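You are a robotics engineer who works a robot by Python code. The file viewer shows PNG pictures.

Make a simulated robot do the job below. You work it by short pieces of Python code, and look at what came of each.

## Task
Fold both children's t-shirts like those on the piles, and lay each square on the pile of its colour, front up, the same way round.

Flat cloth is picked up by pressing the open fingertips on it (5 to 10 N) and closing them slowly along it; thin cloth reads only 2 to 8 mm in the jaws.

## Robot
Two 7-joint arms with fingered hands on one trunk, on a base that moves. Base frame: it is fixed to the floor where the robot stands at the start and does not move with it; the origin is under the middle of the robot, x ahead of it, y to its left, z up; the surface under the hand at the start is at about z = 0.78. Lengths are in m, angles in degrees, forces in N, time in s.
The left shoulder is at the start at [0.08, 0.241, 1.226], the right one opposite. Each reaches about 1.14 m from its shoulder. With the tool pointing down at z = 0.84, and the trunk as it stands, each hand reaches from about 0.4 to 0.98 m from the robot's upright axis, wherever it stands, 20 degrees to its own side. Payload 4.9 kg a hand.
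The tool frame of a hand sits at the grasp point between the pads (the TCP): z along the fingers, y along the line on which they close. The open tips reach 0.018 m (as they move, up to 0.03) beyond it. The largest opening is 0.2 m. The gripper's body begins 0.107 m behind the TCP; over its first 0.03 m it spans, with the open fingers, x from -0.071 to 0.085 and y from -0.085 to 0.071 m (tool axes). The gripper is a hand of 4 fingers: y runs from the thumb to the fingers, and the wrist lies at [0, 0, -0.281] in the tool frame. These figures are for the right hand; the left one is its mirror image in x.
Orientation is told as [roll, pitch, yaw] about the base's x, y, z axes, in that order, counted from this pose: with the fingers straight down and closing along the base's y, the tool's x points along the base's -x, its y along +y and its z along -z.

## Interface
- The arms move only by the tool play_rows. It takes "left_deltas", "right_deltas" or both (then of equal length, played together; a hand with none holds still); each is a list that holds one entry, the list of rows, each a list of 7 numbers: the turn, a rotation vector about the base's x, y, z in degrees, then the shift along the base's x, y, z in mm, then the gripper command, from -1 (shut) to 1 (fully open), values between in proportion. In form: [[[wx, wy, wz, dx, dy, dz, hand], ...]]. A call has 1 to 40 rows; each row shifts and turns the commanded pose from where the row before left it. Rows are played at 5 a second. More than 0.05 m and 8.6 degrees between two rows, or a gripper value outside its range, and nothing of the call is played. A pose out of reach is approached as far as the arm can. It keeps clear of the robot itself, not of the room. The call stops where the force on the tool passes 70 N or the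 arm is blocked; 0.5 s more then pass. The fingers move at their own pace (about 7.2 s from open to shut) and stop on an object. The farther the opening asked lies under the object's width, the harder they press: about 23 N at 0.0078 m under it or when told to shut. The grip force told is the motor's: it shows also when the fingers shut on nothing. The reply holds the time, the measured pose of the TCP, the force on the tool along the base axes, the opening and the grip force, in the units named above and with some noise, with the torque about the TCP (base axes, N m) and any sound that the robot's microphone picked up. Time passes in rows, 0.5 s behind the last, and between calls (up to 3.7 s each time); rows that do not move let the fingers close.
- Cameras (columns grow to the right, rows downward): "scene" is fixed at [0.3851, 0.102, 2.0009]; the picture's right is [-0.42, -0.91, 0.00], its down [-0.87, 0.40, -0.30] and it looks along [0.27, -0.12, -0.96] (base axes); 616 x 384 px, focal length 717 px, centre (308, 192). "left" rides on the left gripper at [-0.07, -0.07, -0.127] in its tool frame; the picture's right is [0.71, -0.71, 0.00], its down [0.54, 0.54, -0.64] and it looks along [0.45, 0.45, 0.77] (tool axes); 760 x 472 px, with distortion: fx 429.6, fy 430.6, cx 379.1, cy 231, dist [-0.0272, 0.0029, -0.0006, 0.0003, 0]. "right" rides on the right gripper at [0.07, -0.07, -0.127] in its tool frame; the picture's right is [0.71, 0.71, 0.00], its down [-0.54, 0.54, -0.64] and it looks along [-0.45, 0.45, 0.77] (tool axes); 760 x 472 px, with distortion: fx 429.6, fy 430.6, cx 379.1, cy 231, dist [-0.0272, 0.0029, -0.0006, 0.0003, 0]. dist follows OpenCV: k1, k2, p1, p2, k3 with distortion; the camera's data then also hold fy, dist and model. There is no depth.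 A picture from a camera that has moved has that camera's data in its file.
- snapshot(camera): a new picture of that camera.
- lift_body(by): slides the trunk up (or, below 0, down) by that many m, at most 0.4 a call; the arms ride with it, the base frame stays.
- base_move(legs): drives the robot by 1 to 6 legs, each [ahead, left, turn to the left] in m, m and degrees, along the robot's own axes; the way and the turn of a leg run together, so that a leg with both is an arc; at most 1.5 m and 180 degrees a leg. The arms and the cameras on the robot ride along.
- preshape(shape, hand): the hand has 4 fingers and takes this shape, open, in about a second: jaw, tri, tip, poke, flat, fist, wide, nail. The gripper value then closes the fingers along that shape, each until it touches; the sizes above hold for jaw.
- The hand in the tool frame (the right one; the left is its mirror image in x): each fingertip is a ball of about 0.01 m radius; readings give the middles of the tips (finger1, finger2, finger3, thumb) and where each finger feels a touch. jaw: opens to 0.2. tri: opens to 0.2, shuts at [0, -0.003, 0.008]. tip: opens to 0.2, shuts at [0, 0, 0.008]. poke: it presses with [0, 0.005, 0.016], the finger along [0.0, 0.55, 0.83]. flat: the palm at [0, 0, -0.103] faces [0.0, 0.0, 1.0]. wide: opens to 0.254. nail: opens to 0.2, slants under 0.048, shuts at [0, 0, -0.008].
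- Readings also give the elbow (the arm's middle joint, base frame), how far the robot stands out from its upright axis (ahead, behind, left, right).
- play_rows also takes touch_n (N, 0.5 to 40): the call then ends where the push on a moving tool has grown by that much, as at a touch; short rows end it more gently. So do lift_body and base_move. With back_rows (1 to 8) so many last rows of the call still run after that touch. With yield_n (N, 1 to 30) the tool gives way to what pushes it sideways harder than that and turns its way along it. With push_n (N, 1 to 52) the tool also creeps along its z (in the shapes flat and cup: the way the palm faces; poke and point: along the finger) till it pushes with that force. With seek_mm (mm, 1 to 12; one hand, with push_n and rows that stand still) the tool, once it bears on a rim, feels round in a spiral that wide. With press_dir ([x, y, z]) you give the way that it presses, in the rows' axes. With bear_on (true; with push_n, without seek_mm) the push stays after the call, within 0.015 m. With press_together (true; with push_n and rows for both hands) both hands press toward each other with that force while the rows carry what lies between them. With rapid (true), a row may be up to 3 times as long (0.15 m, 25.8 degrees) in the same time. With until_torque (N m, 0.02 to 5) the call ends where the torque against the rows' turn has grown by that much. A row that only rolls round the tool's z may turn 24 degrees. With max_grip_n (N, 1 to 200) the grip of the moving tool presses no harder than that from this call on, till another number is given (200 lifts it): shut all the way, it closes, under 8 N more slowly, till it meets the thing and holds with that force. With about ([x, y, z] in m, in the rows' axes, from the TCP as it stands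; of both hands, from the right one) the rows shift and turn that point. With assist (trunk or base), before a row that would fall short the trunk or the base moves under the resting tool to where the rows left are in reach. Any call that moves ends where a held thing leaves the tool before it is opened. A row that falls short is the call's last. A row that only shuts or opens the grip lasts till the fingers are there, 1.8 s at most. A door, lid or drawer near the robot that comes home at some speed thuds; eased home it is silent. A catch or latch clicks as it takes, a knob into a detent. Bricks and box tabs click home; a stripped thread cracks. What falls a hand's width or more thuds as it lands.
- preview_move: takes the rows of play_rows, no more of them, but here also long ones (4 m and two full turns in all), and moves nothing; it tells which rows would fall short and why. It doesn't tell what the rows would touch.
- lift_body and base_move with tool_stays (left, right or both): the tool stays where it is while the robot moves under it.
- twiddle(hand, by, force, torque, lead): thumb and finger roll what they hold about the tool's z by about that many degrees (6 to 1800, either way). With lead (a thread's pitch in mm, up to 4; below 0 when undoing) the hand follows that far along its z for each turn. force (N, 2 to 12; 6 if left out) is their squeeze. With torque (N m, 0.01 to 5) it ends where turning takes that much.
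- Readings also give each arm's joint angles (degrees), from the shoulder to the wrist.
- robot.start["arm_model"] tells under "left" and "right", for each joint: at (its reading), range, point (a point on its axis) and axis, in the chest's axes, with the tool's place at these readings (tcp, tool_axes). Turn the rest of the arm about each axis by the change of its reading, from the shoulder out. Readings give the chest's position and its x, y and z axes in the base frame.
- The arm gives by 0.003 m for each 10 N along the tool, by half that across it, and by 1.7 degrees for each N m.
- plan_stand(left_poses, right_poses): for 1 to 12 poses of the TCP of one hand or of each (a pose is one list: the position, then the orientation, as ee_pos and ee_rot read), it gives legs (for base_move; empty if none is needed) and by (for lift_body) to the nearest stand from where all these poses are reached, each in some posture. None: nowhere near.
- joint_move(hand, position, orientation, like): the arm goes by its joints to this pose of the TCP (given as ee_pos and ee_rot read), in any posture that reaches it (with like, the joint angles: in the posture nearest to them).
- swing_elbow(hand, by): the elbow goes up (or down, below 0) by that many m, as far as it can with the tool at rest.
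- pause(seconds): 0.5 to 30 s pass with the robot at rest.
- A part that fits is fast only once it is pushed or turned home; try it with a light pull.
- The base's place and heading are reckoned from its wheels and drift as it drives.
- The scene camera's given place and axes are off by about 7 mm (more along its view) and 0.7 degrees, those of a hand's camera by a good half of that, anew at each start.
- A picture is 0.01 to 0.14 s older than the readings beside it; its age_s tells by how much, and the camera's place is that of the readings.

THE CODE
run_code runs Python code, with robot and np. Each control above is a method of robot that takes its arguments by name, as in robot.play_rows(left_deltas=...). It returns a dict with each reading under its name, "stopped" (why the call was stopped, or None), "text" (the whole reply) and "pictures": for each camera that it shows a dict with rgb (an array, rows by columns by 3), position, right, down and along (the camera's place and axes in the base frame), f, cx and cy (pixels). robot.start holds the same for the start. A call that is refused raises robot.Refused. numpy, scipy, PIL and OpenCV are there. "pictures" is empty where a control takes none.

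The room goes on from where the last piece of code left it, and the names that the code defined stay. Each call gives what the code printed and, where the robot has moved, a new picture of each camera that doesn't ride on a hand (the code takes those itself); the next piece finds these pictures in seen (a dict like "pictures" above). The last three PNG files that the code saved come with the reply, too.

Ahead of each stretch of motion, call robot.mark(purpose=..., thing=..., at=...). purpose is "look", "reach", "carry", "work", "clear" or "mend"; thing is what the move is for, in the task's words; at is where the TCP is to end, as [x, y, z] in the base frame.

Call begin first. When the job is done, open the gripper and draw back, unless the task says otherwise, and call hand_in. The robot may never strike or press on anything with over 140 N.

Request:
begin()

```text
The code runs in /workdir/runs/start0.
time_s: 0.0
left_ee_pos: [0.6298, 0.2406, 1.0767]
left_ee_rot: [0.0, -0.1, 0.1]
left_ft_force: [0.0, 0.0, 0.0]
left_ft_torque: [0.0, 0.0, 0.0]
left_gripper_width: 0.1999
left_grasp_force: 0.0
left_shape: jaw
left_fingertips: [[-0.1106, -0.0005, 0.0079], [-0.0007, 0.1098, 0.0086], [0.1102, -0.0002, 0.0082], [0.0002, -0.1099, 0.0084]]
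left_joint angles: [-46.3, 81.8, 66.9, 109.1, -89.3, -114.9, 29.2]
left_elbow: [0.415, -0.055, 1.178]
right_ee_pos: [0.7307, -0.273, 1.0137]
right_ee_rot: [0.0, -0.1, 0.0]
right_ft_force: [0.0, 0.0, 0.0]
right_ft_torque: [0.0, 0.0, 0.0]
right_gripper_width: 0.1999
right_grasp_force: 0.2
right_shape: jaw
right_fingertips: [[0.1087, -0.0001, 0.0078], [0.0002, 0.1086, 0.0088], [-0.109, -0.0001, 0.0073], [-0.0005, -0.1105, 0.0078]]
right_joint angles: [45.4, 91.8, -83.7, 92.0, 91.6, -96.7, -43.3]
right_elbow: [0.423, -0.53, 1.244]
trunk travel left (down, up): [-0.243, 0.597]
robot x, y, heading: [0.0016, -0.0017, -0.1]
stands out: [0.85, 0.3, 0.36, 0.62]
chest position: [-0.0039, -0.0126, 1.2302]
chest axes: [[1.0, 0.0, 0.0031], [-0.0001, 0.9999, 0.0101], [-0.0031, -0.0101, 0.9999]]
at 0 s; pictures: scene
```

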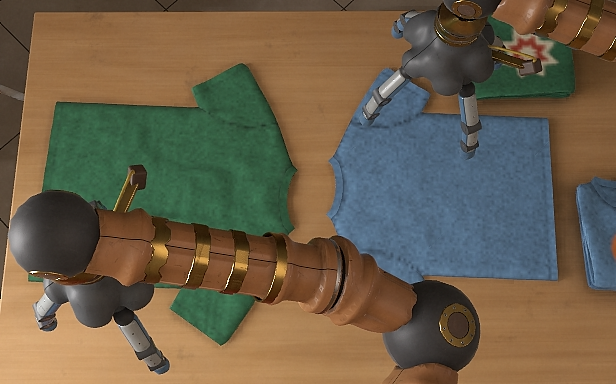

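```python
import numpy as np, cv2
from PIL import Image
print(robot.start.keys())
print({k:(v if k!='pictures' else None) for k,v in robot.start.items() if k in('arm_model',)})
def save(p,name,scale=1):
    im=Image.fromarray(np.asarray(p['rgb']).astype(np.uint8))
    if scale!=1: im=im.resize((int(im.width*scale),int(im.height*scale)),Image.LANCZOS)
    im.save(name)
P0={}
for c in ['scene','left','right']:
    r=robot.snapshot(camera=c)
    P0[c]=r['pictures'][c]
    print(c,{k:v for k,v in P0[c].items() if k!='rgb'})
save(P0['scene'],'scene0.png',2.5)
save(P0['left'],'left0.png',1.5)
save(P0['right'],'right0.png',1.5)
```

```text
dict_keys(['stopped', 'text', 'time_s', 'left_ee_pos', 'left_ee_rot', 'left_ft_force', 'left_ft_torque', 'left_gripper_width', 'left_grasp_force', 'left_shape', 'left_fingertips', 'left_joint angles', 'left_elbow', 'right_ee_pos', 'right_ee_rot', 'right_ft_force', 'right_ft_torque', 'right_gripper_width', 'right_grasp_force', 'right_shape', 'right_fingertips', 'right_joint angles', 'right_elbow', 'trunk travel left (down, up)', 'robot x, y, heading', 'stands out', 'chest position', 'chest axes', 'pictures', 'arm_model'])
{'arm_model': {'left': {'at': [-46.31, 81.82, 66.92, 109.08, -89.26, -114.93, 29.21], 'range': [[-107.0, 107.0], [-66.0, 124.0], [-147.0, 147.0], [2.0, 147.0], [-164.0, 164.0], [-115.0, 115.0], [-172.0, 172.0]], 'point': [[0.0841, 0.2544, 0.1029], [0.0838, 0.2532, -0.0074], [0.1755, 0.157, -0.0258], [0.4186, -0.0426, -0.053], [0.5133, 0.0432, 0.0001], [0.6376, 0.2679, 0.1135], [0.6374, 0.2665, 0.0435]], 'axis': [[0.0031, 0.0101, 0.9999], [-0.723, -0.6908, 0.0092], [-0.6833, 0.7171, 0.1372], [-0.1901, -0.3562, 0.9148], [-0.4428, -0.8006, -0.4038], [0.8737, -0.4864, 0.0063], [0.0039, 0.0201, 0.9998]], 'slides': [False, False,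 False, False, False, False, False], 'tcp': [0.6365, 0.2623, -0.1672], 'tool_axes': [[-1.0, -0.0018, 0.004], [-0.0019, 0.9998, -0.0201], [-0.0039, -0.0201, -0.9998]]}, 'right': {'at': [45.41, 91.76, -83.69, 91.96, 91.63, -96.69, -43.29], 'range': [[-107.0, 107.0], [-66.0, 124.0], [-147.0, 147.0], [2.0, 147.0], [-164.0, 164.0], [-115.0, 115.0], [-172.0, 172.0]], 'point': [[0.0842, -0.2275, 0.1078], [0.0838, -0.2286, -0.0025], [0.178, -0.3241, 0.0023], [0.4269, -0.5178, 0.0176], [0.5469, -0.4504, 0.0323], [0.7382, -0.2469, 0.0602], [0.7379, -0.2483, -0.0098]], 'axis': [[-0.0031, -0.0101, -0.9999], [-0.7122, -0.702, 0.0093], [0.7018, -0.7115, 0.0356], [-0.0965, -0.0454, 0.9943], [0.6815, 0.7251, 0.0993], [0.7279, -0.6856, 0.0107], [-0.0041, -0.02, -0.9998]], 'slides': [False, False, False, False, False, False, False], 'tcp': [0.7371, -0.2525, -0.2205], 'tool_axes': [[-1.0, 0.0001, 0.0041], [0.0, 0.9998, -0.02], [-0.0041, -0.02, -0.9998]]}}}
scene {'position': array([0.3851, 0.102 , 2.0009]), 'right': array([-0.4177, -0.9086,  0.    ]), 'down': array([-0.868 ,  0.399 , -0.2955]), 'along': array([ 0.2685, -0.1234, -0.9553]), 'f': 716.6, 'cx': 308.0, 'cy': 192.0, 'age_s': 0.116}
left {'position': array([0.6999, 0.1719, 1.2035]), 'right': array([-0.7058, -0.7084, -0.0008]), 'down': array([-0.5443,  0.5415,  0.6408]), 'along': array([-0.4536,  0.4526, -0.7677]), 'f': 429.6, 'cx': 379.1, 'cy': 231.0, 'fy': 430.6, 'dist': array([-0.0272,  0.0029, -0.0006,  0.0003,  0.    ]), 'model': 'radial', 'age_s': 0.033}
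right {'position': array([ 0.6606, -0.3435,  1.1414]), 'right': array([-0.707 ,  0.7072, -0.0028]), 'down': array([0.5401, 0.5424, 0.6434]), 'along': array([ 0.4566,  0.4534, -0.7655]), 'f': 429.6, 'cx': 379.1, 'cy': 231.0, 'fy': 430.6, 'dist': array([-0.0272,  0.0029, -0.0006,  0.0003,  0.    ]), 'model': 'radial', 'age_s': 0.041}
at 0 s; pictures: scene0.png, left0.png, right0.png
```

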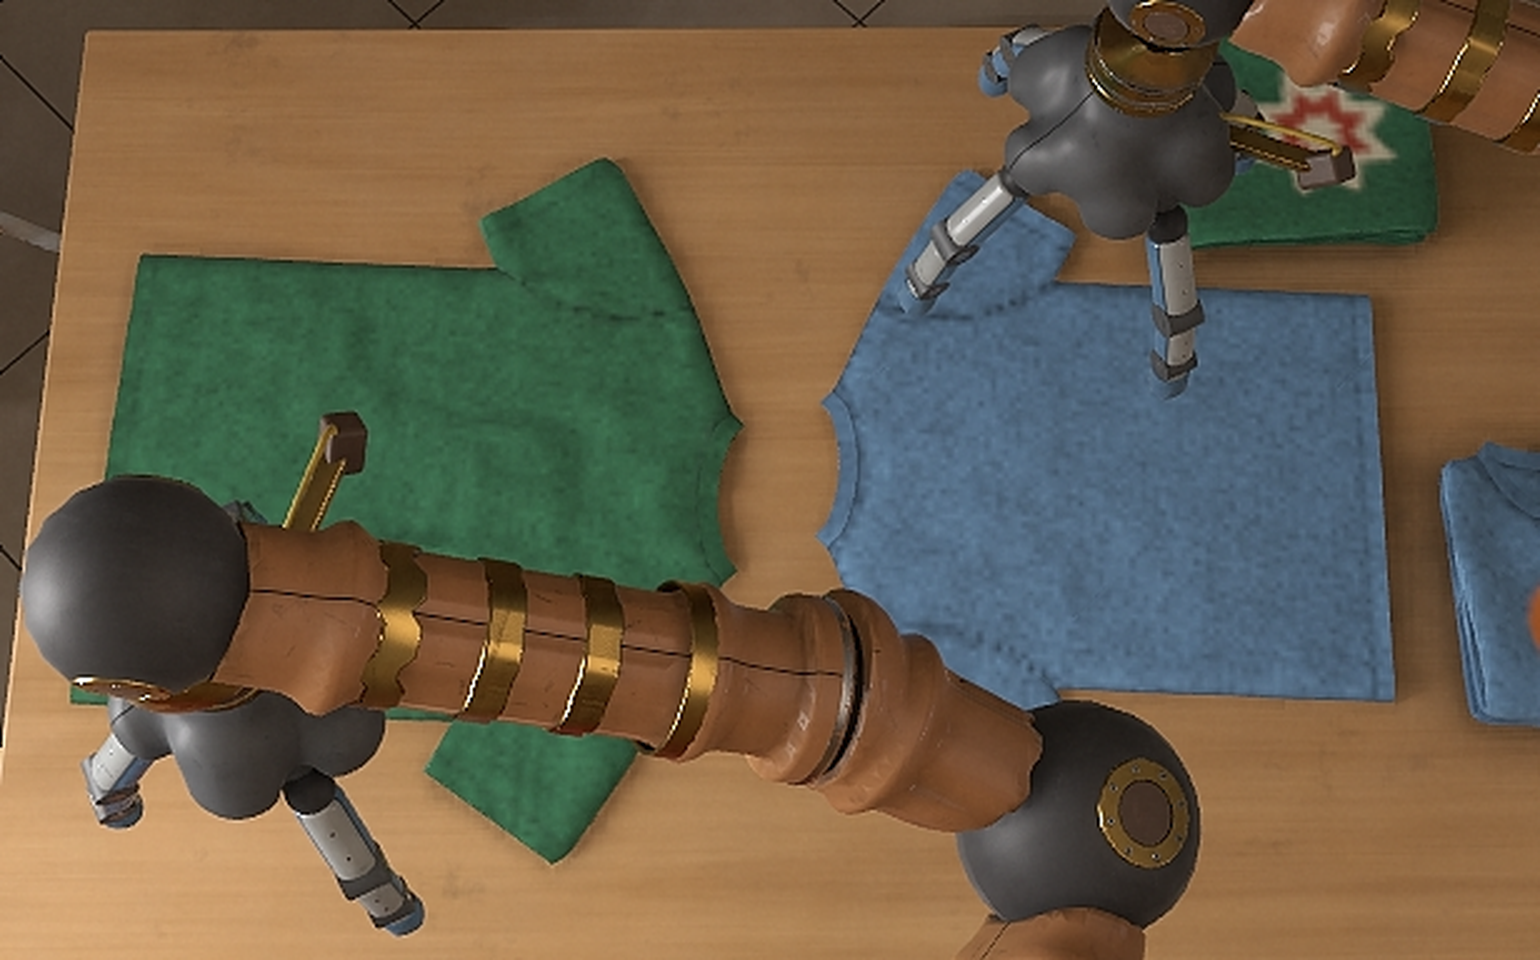

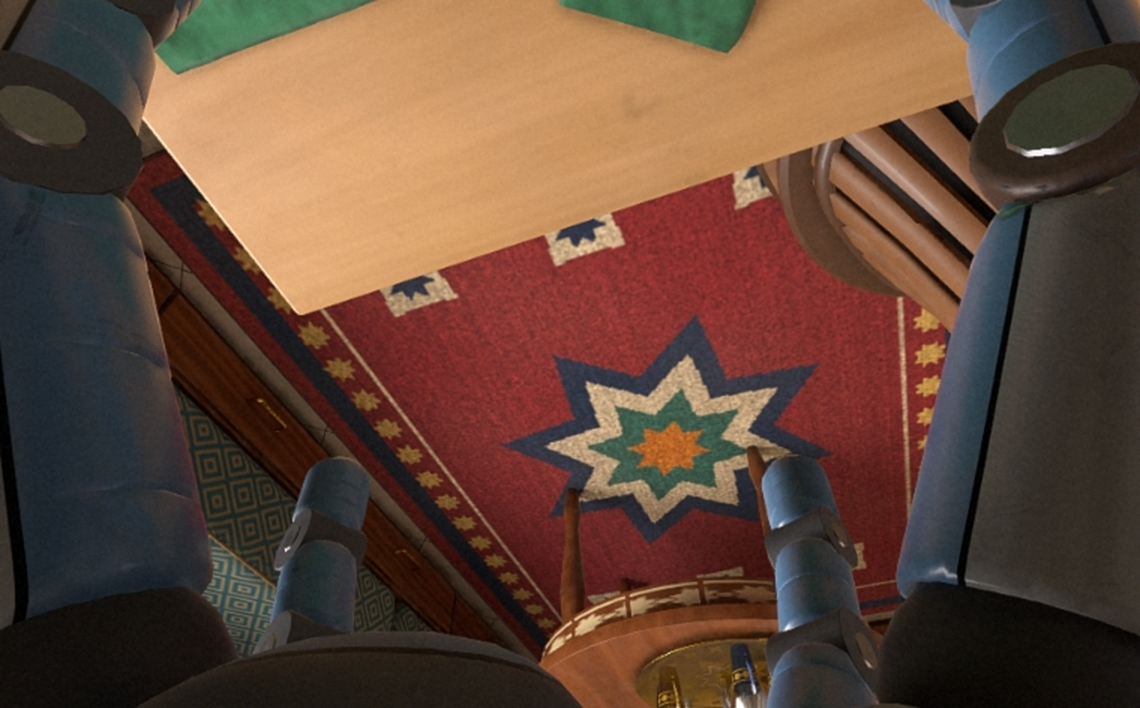

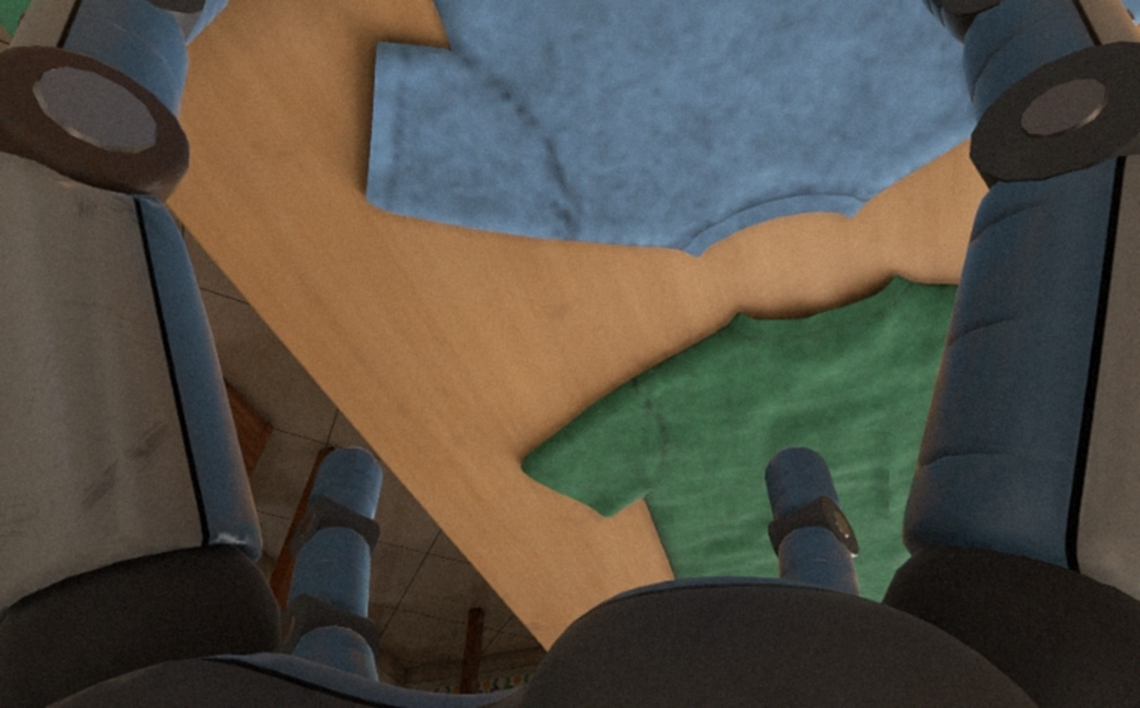

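```python
ZT=0.78
def proj(p,X):
    X=np.asarray(X,float); d=X-np.asarray(p['position'])
    x=d@np.asarray(p['right']); y=d@np.asarray(p['down']); z=d@np.asarray(p['along'])
    xn=x/z; yn=y/z
    if 'dist' in p:
        k1,k2,p1,p2,k3=p['dist']; r2=xn*xn+yn*yn
        f=1+k1*r2+k2*r2**2+k3*r2**3
        xd=xn*f+2*p1*xn*yn+p2*(r2+2*xn*xn); yd=yn*f+p1*(r2+2*yn*yn)+2*p2*xn*yn
        xn,yn=xd,yd
    u=p['f']*xn+p['cx']; v=p.get('fy',p['f'])*yn+p['cy']
    u=np.where(z>0.02,u,-1e4)
    return np.stack([u,v],-1)
def ray(p,u,v):
    xn=(u-p['cx'])/p['f']; yn=(v-p['cy'])/p.get('fy',p['f'])
    if 'dist' in p:
        K=np.array([[p['f'],0,p['cx']],[0,p['fy'],p['cy']],[0,0,1]])
        xn,yn=cv2.undistortPoints(np.array([[[u,v]]],float),K,np.asarray(p['dist'],float))[0,0]
    return np.asarray(p['along'])+xn*np.asarray(p['right'])+yn*np.asarray(p['down'])
def back(p,u,v,z=None):
    z=ZT if z is None else z
    d=ray(p,u,v); o=np.asarray(p['position']); return o+d*(z-o[2])/d[2]
# table frame: a = picture right, b = away (picture up)
A=np.array([-0.4177,-0.9086,0]); A/=np.linalg.norm(A); B=np.array([-A[1],A[0],0])
print(A,B)
def T2W(a,b,z=None): return a*A+b*B+np.array([0,0,ZT if z is None else z])
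def W2T(X): X=np.asarray(X); return np.array([X[:2]@A[:2],X[:2]@B[:2]])
def ortho(p,a0,a1,b0,b1,res=0.001,z=None,grid=0.05):
    aa=np.arange(a0,a1,res); bb=np.arange(b1,b0,-res)
    AA,BB=np.meshgrid(aa,bb)
    X=AA[...,None]*A+BB[...,None]*B+np.array([0,0,ZT if z is None else z])
    uv=proj(p,X).astype(np.float32)
    im=cv2.remap(np.ascontiguousarray(p['rgb']).astype(np.uint8),uv[...,0],uv[...,1],cv2.INTER_CUBIC)
    if grid:
        ov=im.copy()
        for a in np.arange(np.ceil(a0/grid)*grid,a1,grid):
            x=int(round((a-a0)/res)); cv2.line(ov,(x,0),(x,im.shape[0]),(255,255,255),1)
        for b in np.arange(np.ceil(b0/grid)*grid,b1,grid):
            y=int(round((b1-b)/res)); cv2.line(ov,(0,y),(im.shape[1],y),(255,255,255),1)
        im=cv2.addWeighted(ov,0.25,im,0.75,0)
        for a in np.arange(np.ceil(a0/grid)*grid,a1,grid):
            x=int(round((a-a0)/res)); cv2.putText(im,'%.2f'%a,(x-16,12),cv2.FONT_HERSHEY_SIMPLEX,0.38,(255,255,0),1,cv2.LINE_AA)
        for b in np.arange(np.ceil(b0/grid)*grid,b1,grid):
            y=int(round((b1-b)/res)); cv2.putText(im,'%.2f'%b,(0,y+4),cv2.FONT_HERSHEY_SIMPLEX,0.38,(255,255,0),1,cv2.LINE_AA)
    return im
for uv in [(0,0),(616,0),(0,384),(616,384),(34,12)]:
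    X=back(P0['scene'],*uv); print(uv,X,W2T(X))
Image.fromarray(ortho(P0['scene'],-0.9,0.45,0.2,1.1,0.001)).save('o_scene.png')
Image.fromarray(ortho(P0['left'],-0.9,0.45,0.1,1.1,0.001)).save('o_left.png')
Image.fromarray(ortho(P0['right'],-0.9,0.45,0.2,1.1,0.001)).save('o_right.png')
```

```text
[-0.41769431 -0.90858762  0.        ] [ 0.90858762 -0.41769431  0.        ]
(0, 0) [1.33352394 0.32526739 0.78      ] [-0.85253929  1.075761  ]
(616, 0) [ 0.83316478 -0.76313654  0.78      ] [0.34536823 1.075761  ]
(0, 384) [0.63939549 0.54343271 0.78      ] [-0.76082809  0.35395807]
(616, 384) [ 0.21562672 -0.37836836  0.78      ] [0.25371475 0.35395807]
(34, 12) [1.2805937 0.2735352 0.78     ] [-0.7834274   1.04927749]
at 0 s; pictures: o_scene.png, o_left.png, o_right.png
```

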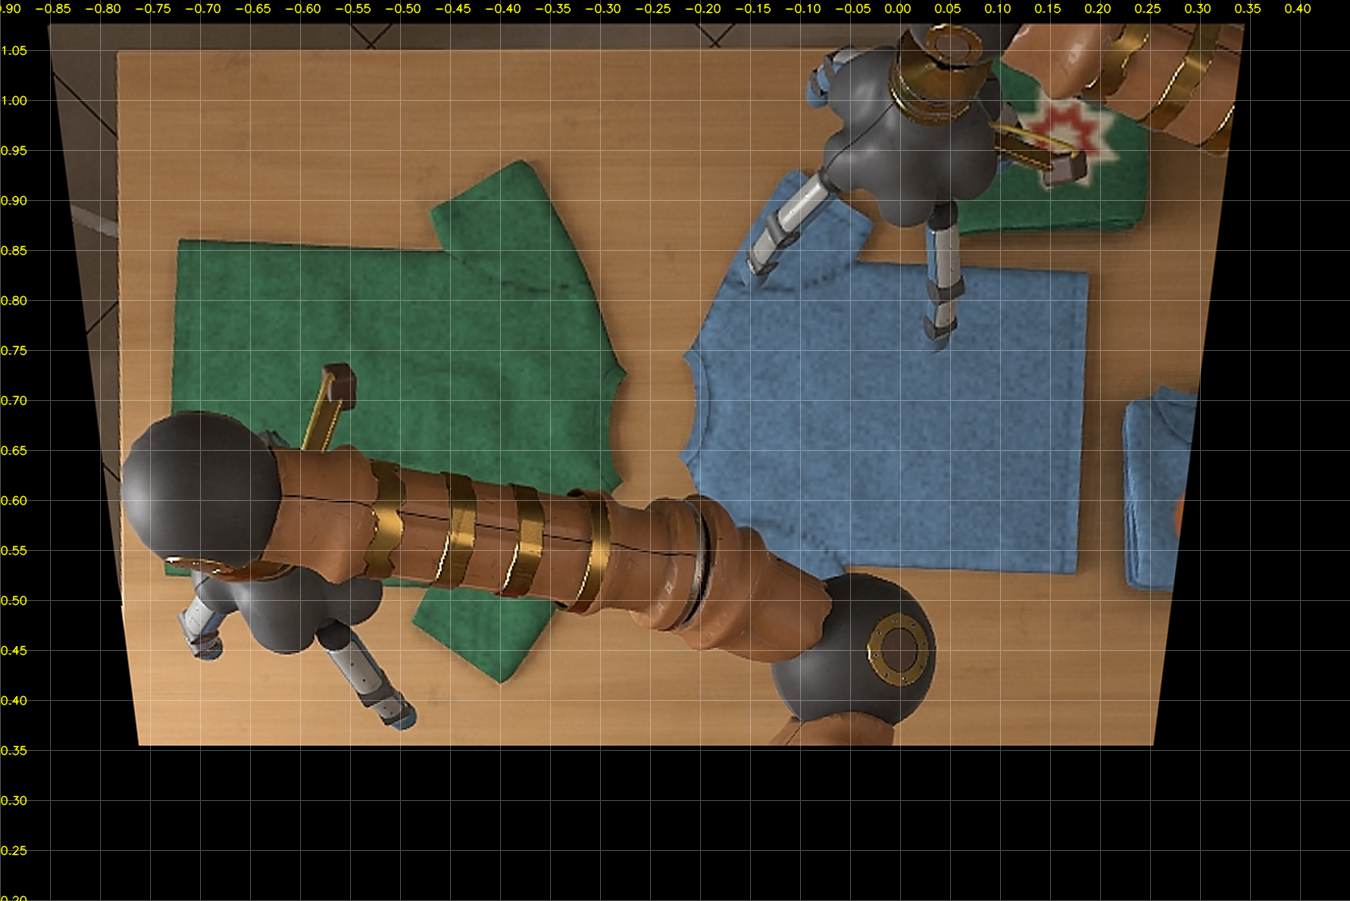

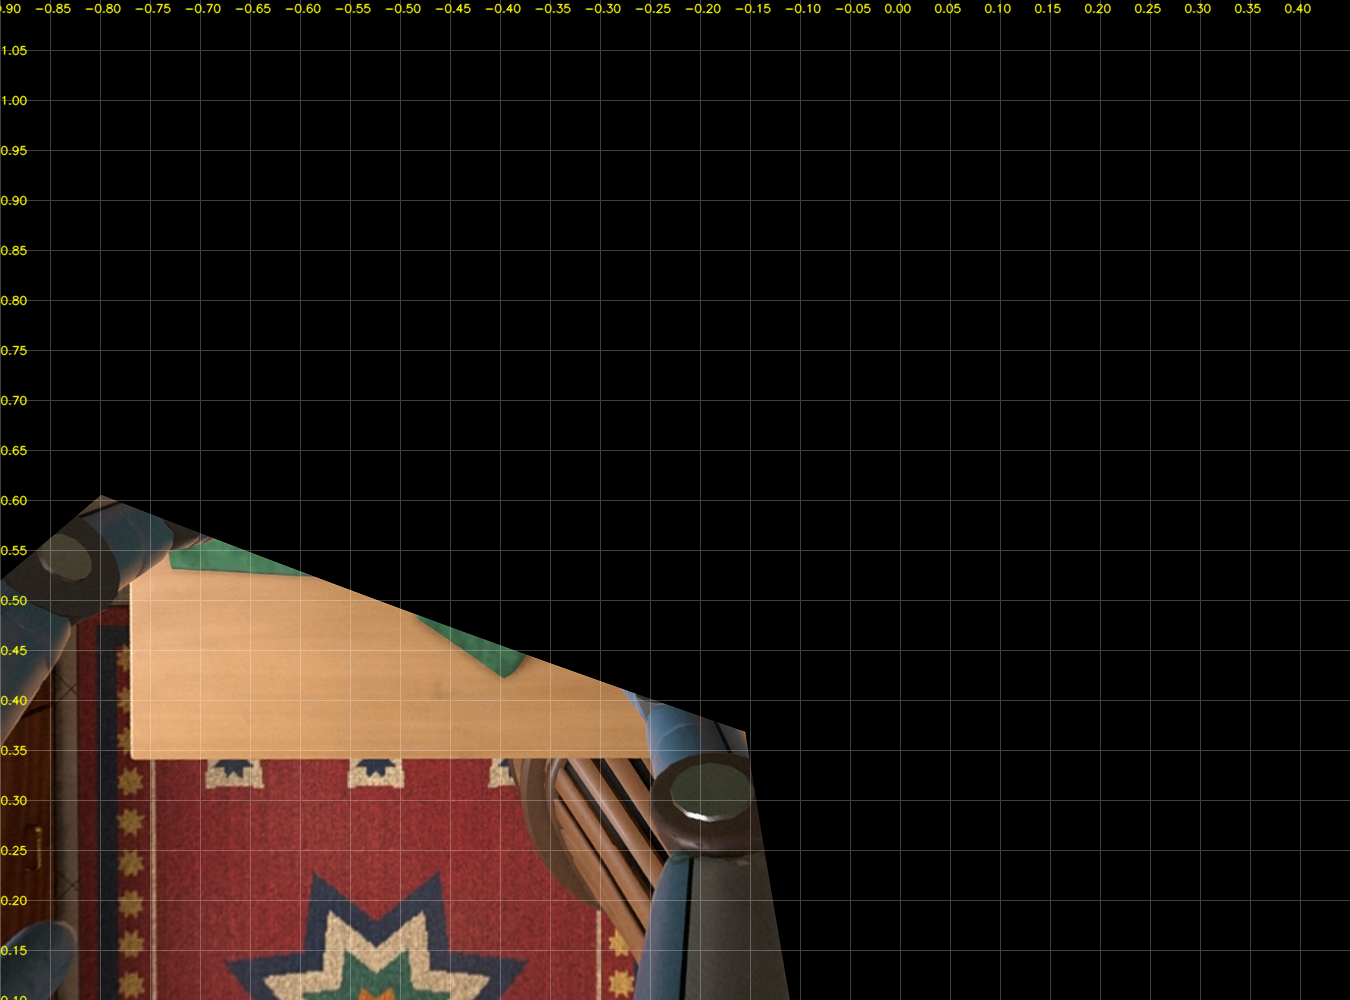

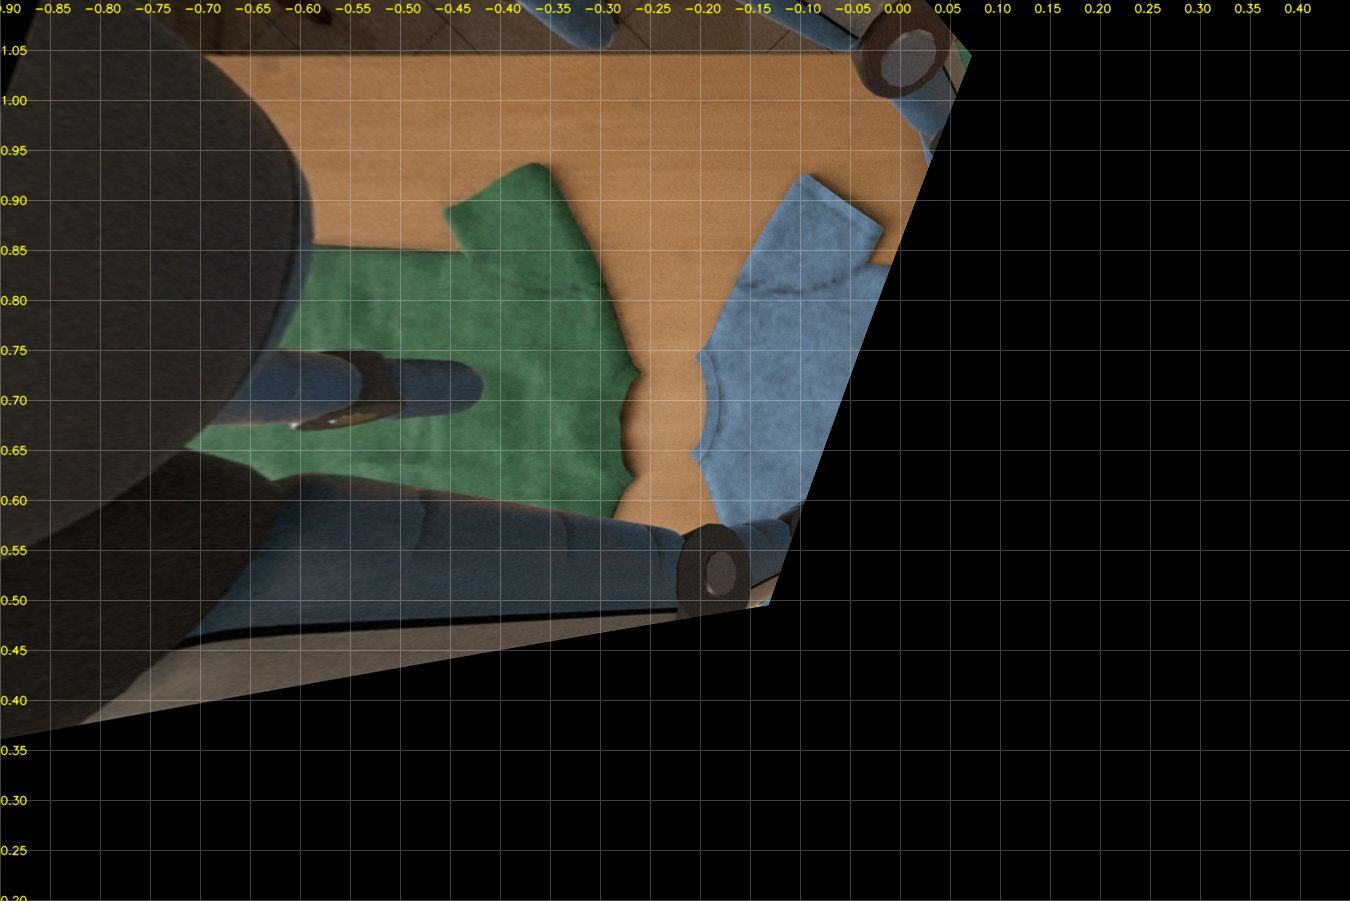

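```python
from scipy.spatial.transform import Rotation as Rot, Slerp
from scipy.optimize import least_squares
AM=robot.start['arm_model']
def fk(hand,q):
    m=AM[hand]; R=np.eye(3); t=np.zeros(3); pts=[]
    for i in range(7):
        ax=np.array(m['axis'][i]); ax=ax/np.linalg.norm(ax); p=np.array(m['point'][i])
        pts.append(R@p+t)
        Ri=Rot.from_rotvec(ax*np.radians(q[i]-m['at'][i])).as_matrix()
        t=R@(p-Ri@p)+t; R=R@Ri
    return R@np.array(m['tcp'])+t, R@np.array(m['tool_axes']).T, np.array(pts)
for h in ['left','right']:
    p,R,pts=fk(h,np.zeros(7)); print(h,p.round(3)); print(R.round(2)); print(pts.round(3))
print(robot.start['text'])
help(robot.play_rows)
print([m for m in dir(robot) if not m.startswith('_')])
im=Image.fromarray(P0['scene']['rgb']).crop((440,0,616,310)).resize((176*5,310*5),Image.LANCZOS); im.save('crop.png')
```

```text
left [ 0.081  0.242 -1.148]
[[-0.    1.   -0.  ]
 [ 1.    0.   -0.01]
 [-0.01 -0.   -1.  ]]
[[ 0.084  0.254  0.103]
 [ 0.084  0.253 -0.007]
 [ 0.083  0.252 -0.142]
 [ 0.124  0.249 -0.455]
 [ 0.082  0.247 -0.587]
 [ 0.081  0.245 -0.867]
 [ 0.081  0.244 -0.937]]
right [ 0.08  -0.24  -1.143]
[[ 0.    1.   -0.  ]
 [ 1.   -0.   -0.01]
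 [-0.01 -0.   -1.  ]]
[[ 0.084 -0.228  0.108]
 [ 0.084 -0.229 -0.002]
 [ 0.083 -0.23  -0.137]
 [ 0.124 -0.233 -0.45 ]
 [ 0.082 -0.234 -0.582]
 [ 0.081 -0.237 -0.863]
 [ 0.081 -0.238 -0.933]]
time_s: 0.0
left_ee_pos: [0.6298, 0.2406, 1.0767]
left_ee_rot: [0.0, -0.1, 0.1]
left_ft_force: [0.0, 0.0, 0.0]
left_ft_torque: [0.0, 0.0, 0.0]
left_gripper_width: 0.1999
left_grasp_force: 0.0
left_shape: jaw
left_fingertips: [[-0.1106, -0.0005, 0.0079], [-0.0007, 0.1098, 0.0086], [0.1102, -0.0002, 0.0082], [0.0002, -0.1099, 0.0084]]
left_joint angles: [-46.3, 81.8, 66.9, 109.1, -89.3, -114.9, 29.2]
left_elbow: [0.415, -0.055, 1.178]
right_ee_pos: [0.7307, -0.273, 1.0137]
right_ee_rot: [0.0, -0.1, 0.0]
right_ft_force: [0.0, 0.0, 0.0]
right_ft_torque: [0.0, 0.0, 0.0]
right_gripper_width: 0.1999
right_grasp_force: 0.2
right_shape: jaw
right_fingertips: [[0.1087, -0.0001, 0.0078], [0.0002, 0.1086, 0.0088], [-0.109, -0.0001, 0.0073], [-0.0005, -0.1105, 0.0078]]
right_joint angles: [45.4, 91.8, -83.7, 92.0, 91.6, -96.7, -43.3]
right_elbow: [0.423, -0.53, 1.244]
trunk travel left (down, up): [-0.243, 0.597]
robot x, y, heading: [0.0016, -0.0017, -0.1]
stands out: [0.85, 0.3, 0.36, 0.62]
chest position: [-0.0039, -0.0126, 1.2302]
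chest axes: [[1.0, 0.0, 0.0031], [-0.0001, 0.9999, 0.0101], [-0.0031, -0.0101, 0.9999]]
Help on function call in module __main__:

call(**given)

['Refused', 'start']
at 0 s; pictures: crop.png
```

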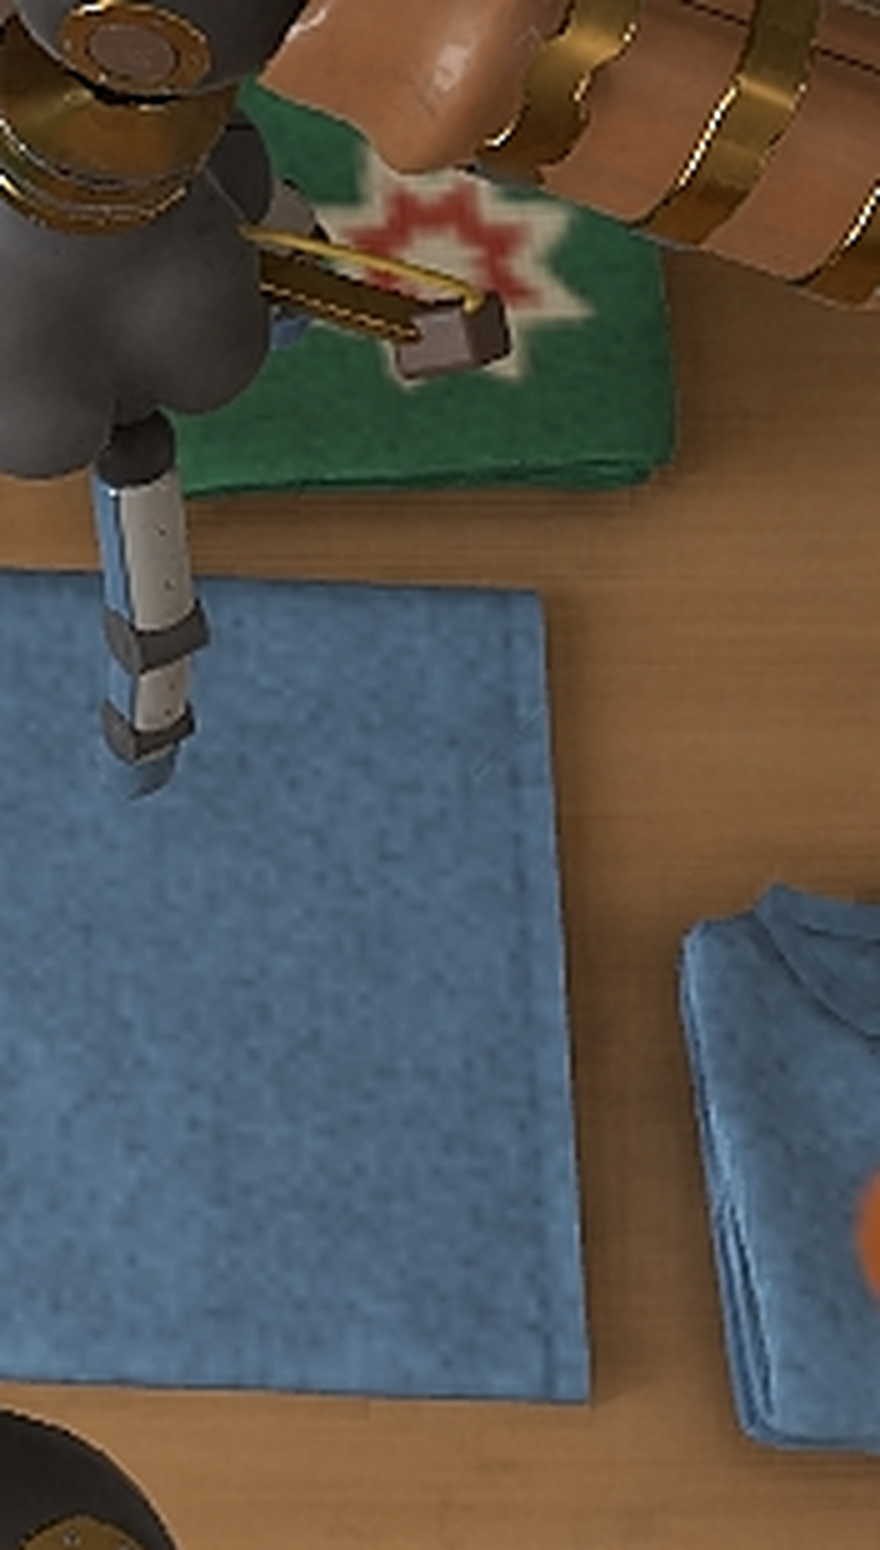

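```python
p=P0['left']
for z in [0.05,0.1,0.2,0.3,0.4,0.5,0.6]:
    print(z,[np.linalg.norm(back(p,u/1.5,v/1.5,z)[:2]).round(3) for u,v in [(762,172),(790,225),(830,263),(895,294)]], [np.linalg.norm(back(p,u/1.5,v/1.5,z)[:2]).round(3) for u,v in [(818,160),(825,195),(850,240),(900,290)]])
Image.fromarray(p['rgb']).crop((460,30,680,260)).resize((220*5,230*5),Image.LANCZOS).save('crop.png')
YT=np.degrees(np.arctan2(B[1],B[0])); print(YT)
def pose(a,b,z,psi): return list(T2W(a,b,z))+[0,0,YT+psi]
for psiL,psiR in [(90,-90),(90,90),(-90,90),(180,0)]:
    r=robot.plan_stand(left_poses=[pose(-0.07,0.90,0.80,psiL),pose(-0.08,0.47,0.80,psiL)],right_poses=[pose(0.17,0.83,0.80,psiR),pose(0.16,0.53,0.80,psiR)])
    print(psiL,psiR,r['text'])
```

```text
0.05 [np.float64(0.292), np.float64(0.318), np.float64(0.365), np.float64(0.45)] [np.float64(0.196), np.float64(0.233), np.float64(0.306), np.float64(0.441)]
0.1 [np.float64(0.295), np.float64(0.306), np.float64(0.339), np.float64(0.409)] [np.float64(0.199), np.float64(0.224), np.float64(0.281), np.float64(0.4)]
0.2 [np.float64(0.308), np.float64(0.293), np.float64(0.297), np.float64(0.333)] [np.float64(0.217), np.float64(0.221), np.float64(0.243), np.float64(0.324)]
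0.3 [np.float64(0.33), np.float64(0.296), np.float64(0.272), np.float64(0.268)] [np.float64(0.249), np.float64(0.236), np.float64(0.226), np.float64(0.258)]
0.4 [np.float64(0.359), np.float64(0.313), np.float64(0.269), np.float64(0.225)] [np.float64(0.289), np.float64(0.268), np.float64(0.234), np.float64(0.215)]
0.5 [np.float64(0.395), np.float64(0.344), np.float64(0.289), np.float64(0.216)] [np.float64(0.336), np.float64(0.311), np.float64(0.266), np.float64(0.209)]
0.6 [np.float64(0.434), np.float64(0.384), np.float64(0.327), np.float64(0.246)] [np.float64(0.386), np.float64(0.361), np.float64(0.314), np.float64(0.241)]
-24.689104926028584
90 -90 legs: [[0.15, -0.075, 0.0], [0.0, 0.0, -30.0]]
by: 0.1
90 90 legs: [[0.15, -0.075, 0.0], [0.0, 0.0, -30.0]]
by: 0.1
-90 90 legs: [[0.15, -0.075, 0.0], [0.0, 0.0, -30.0]]
by: 0.1
180 0 legs: [[0.15, -0.075, 0.0], [0.0, 0.0, -30.0]]
by: 0.1
at 0 s; pictures: scene, crop.png
```

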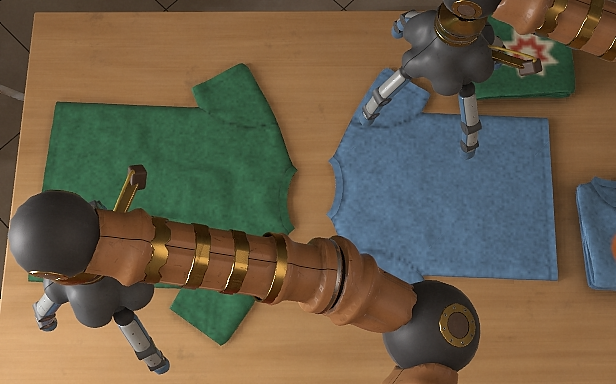

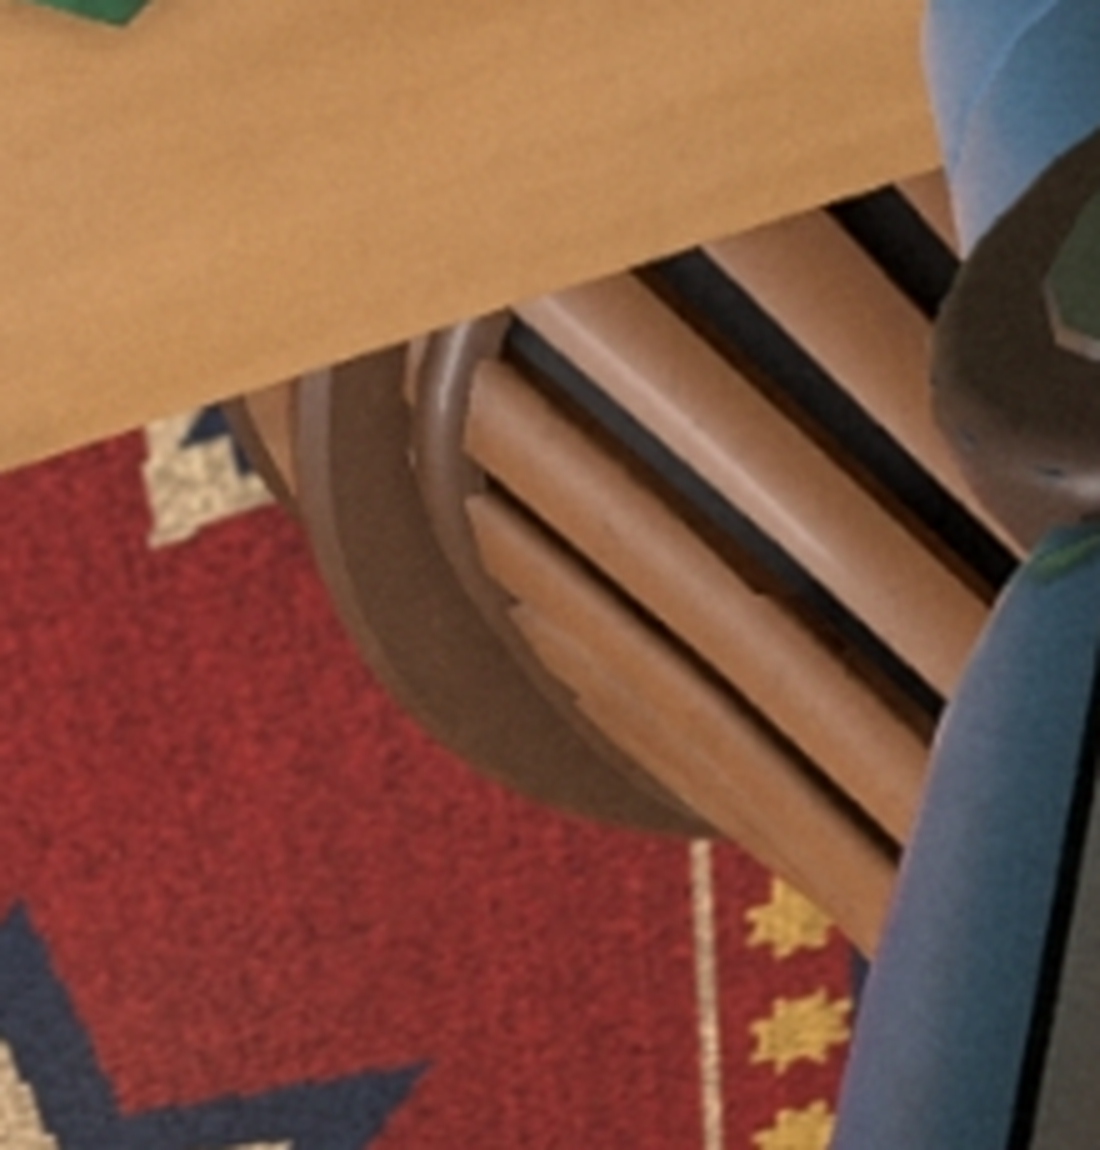

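```python
Image.fromarray(P0['right']['rgb']).crop((220,0,660,360)).resize((440*3,360*3),Image.LANCZOS).save('crop.png')
Image.fromarray(P0['scene']['rgb']).crop((170,50,450,350)).resize((280*4,300*4),Image.LANCZOS).save('crop2.png')
R0=np.diag([-1.,1,-1])
def rpy2R(rpy): return Rot.from_euler('xyz',rpy,degrees=True).as_matrix()@R0
def R2rpy(R): return Rot.from_matrix(R@R0.T).as_euler('xyz',degrees=True)
def toolR(psi,tilt=(0,0)):
    # psi: yaw from the table's b axis; tilt: lean of the wrist toward +a, +b in degrees
    R=rpy2R([0,0,YT+psi]); v=tilt[0]*A+tilt[1]*B
    return Rot.from_rotvec(np.radians(np.cross([0,0,1],v))).as_matrix()@R
def ik(hand,pos,R,base,q0,dz=0,wel=0.02):
    # base=(a,b,heading rel. b axis)
    h=np.radians(YT+base[2]); Rb=Rot.from_euler('z',h).as_matrix(); ob=T2W(base[0],base[1],1.2302+dz)
    pl=Rb.T@(np.asarray(pos)-ob); Rl=Rb.T@R
    rg=np.array(AM[hand]['range'])
    def f(q):
        p,RR,pts=fk(hand,q)
        return np.r_[(p-pl)*100,Rot.from_matrix(RR@Rl.T).as_rotvec()*30,(q-q0)*0.002, wel*max(0,-q[5]-100)]
    s=least_squares(f,np.clip(q0,rg[:,0]+1,rg[:,1]-1),bounds=(rg[:,0],rg[:,1]))
    p,RR,pts=fk(hand,s.x)
    el=Rb@pts[3]+ob
    return s.x,np.linalg.norm(p-pl),np.r_[W2T(el),el[2]]
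qR0=np.array([45.4,91.8,-83.7,92,91.6,-96.7,-43.3]); qL0=np.array([45.4,91.8,83.7,92,-91.6,-96.7,43.3])
np.set_printoptions(suppress=True,linewidth=160,precision=4)
base=(0.04,0.06,0)
for hand,q0,pts in [('left',qL0,[(-0.06,0.90),(-0.07,0.47),(-0.07,0.73),(-0.06,0.64)]),('right',qR0,[(0.17,0.83),(0.16,0.53),(0.17,0.7)])]:
  for psi in [-90,0,90,180]:
    for a,b in pts:
        q,e,el=ik(hand,T2W(a,b,0.8),toolR(psi),base,q0)
        print(hand,psi,(a,b),q.round(0),round(e,4),el.round(2))
```

```text
left -90 (-0.06, 0.9) [-27. 104. 147.  61.  40.  54. 171.] 0.0 [-0.03  0.55  1.3 ]
left -90 (-0.07, 0.47) [ -0.  99. 147. 147. -55. -84. 172.] 0.2074 [-0.24  0.59  1.25]
left -90 (-0.07, 0.73) [-38. 118. 147.  99.  54.  36. 153.] 0.0 [0.02 0.48 1.4 ]
left -90 (-0.06, 0.64) [-44. 122. 147. 114.  67.  30. 142.] 0.0 [0.05 0.45 1.43]
left 0 (-0.06, 0.9) [-41.  80.  94.  61. -84. -82.  70.] 0.0 [0.04 0.5  1.15]
left 0 (-0.07, 0.47) [-81. 100. 120. 138. -73. -62.  31.] 0.0 [0.22 0.25 1.28]
left 0 (-0.07, 0.73) [-61.  85. 104.  99. -83. -77.  50.] 0.0 [0.16 0.4  1.18]
left 0 (-0.06, 0.64) [-69.  90. 109. 114. -82. -72.  44.] 0.0 [0.19 0.34 1.21]
left 90 (-0.06, 0.9) [-41.  81.  96.  61. -86. -80. 159.] 0.0 [0.04 0.5  1.15]
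left 90 (-0.07, 0.47) [-67. 117. 135. 138. -75. -41. 113.] 0.0 [0.15 0.33 1.4 ]
left 90 (-0.07, 0.73) [-60.  88. 107.  99. -86. -73. 140.] 0.0 [0.15 0.4  1.2 ]
left 90 (-0.06, 0.64) [-68.  95. 113. 114. -85. -67. 134.] 0.0 [0.19 0.35 1.25]
left 180 (-0.06, 0.9) [-36. 113. 147. 101. -58. -22. 172.] 0.0623 [0.02 0.5  1.37]
left 180 (-0.07, 0.47) [-55. 124. 147. 144. -52. -33. 172.] 0.0175 [0.09 0.39 1.44]
left 180 (-0.07, 0.73) [-41. 120. 147. 119. -59. -26. 172.] 0.0422 [0.04 0.46 1.42]
left 180 (-0.06, 0.64) [-46. 122. 147. 128. -57. -27. 172.] 0.0337 [0.06 0.44 1.43]
right -90 (0.17, 0.83) [ 31.  73. -87.  81.  73. -89.  49.] 0.0 [0.46 0.53 1.1 ]
right -90 (0.16, 0.53) [  52.   64.  -99.  132.   64. -100.   80.] 0.0 [0.56 0.42 1.03]
right -90 (0.17, 0.7) [ 42.  64. -88. 106.  66. -98.  61.] 0.0 [0.51 0.47 1.04]
right 0 (0.17, 0.83) [ 31.  78. -94.  81.  79. -84. -39.] 0.0 [0.46 0.54 1.13]
right 0 (0.16, 0.53) [  50.   72. -103.  132.   68.  -92.   -6.] 0.0 [0.57 0.45 1.09]
right 0 (0.17, 0.7) [ 42.  76. -97. 106.  75. -86. -24.] 0.0 [0.53 0.49 1.12]
right 90 (0.17, 0.83) [  31.   81.  -97.   81.   82.  -81. -129.] 0.0 [0.46 0.54 1.15]
right 90 (0.16, 0.53) [  46.   84. -109.  132.   72.  -80.  -92.] 0.0 [0.56 0.48 1.17]
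right 90 (0.17, 0.7) [  41.   82. -102.  106.   79.  -80. -113.] 0.0 [0.53 0.5  1.16]
right 180 (0.17, 0.83) [  15.  116. -147.  104.   80.  -28. -172.] 0.0443 [0.35 0.55 1.39]
right 180 (0.16, 0.53) [  28.  115. -132.  132.   81.  -42. -172.] 0.0 [0.44 0.53 1.39]
right 180 (0.17, 0.7) [  16.  120. -147.  117.   83.  -28. -172.] 0.0255 [0.35 0.54 1.42]
at 0 s; pictures: crop.png, crop2.png
```

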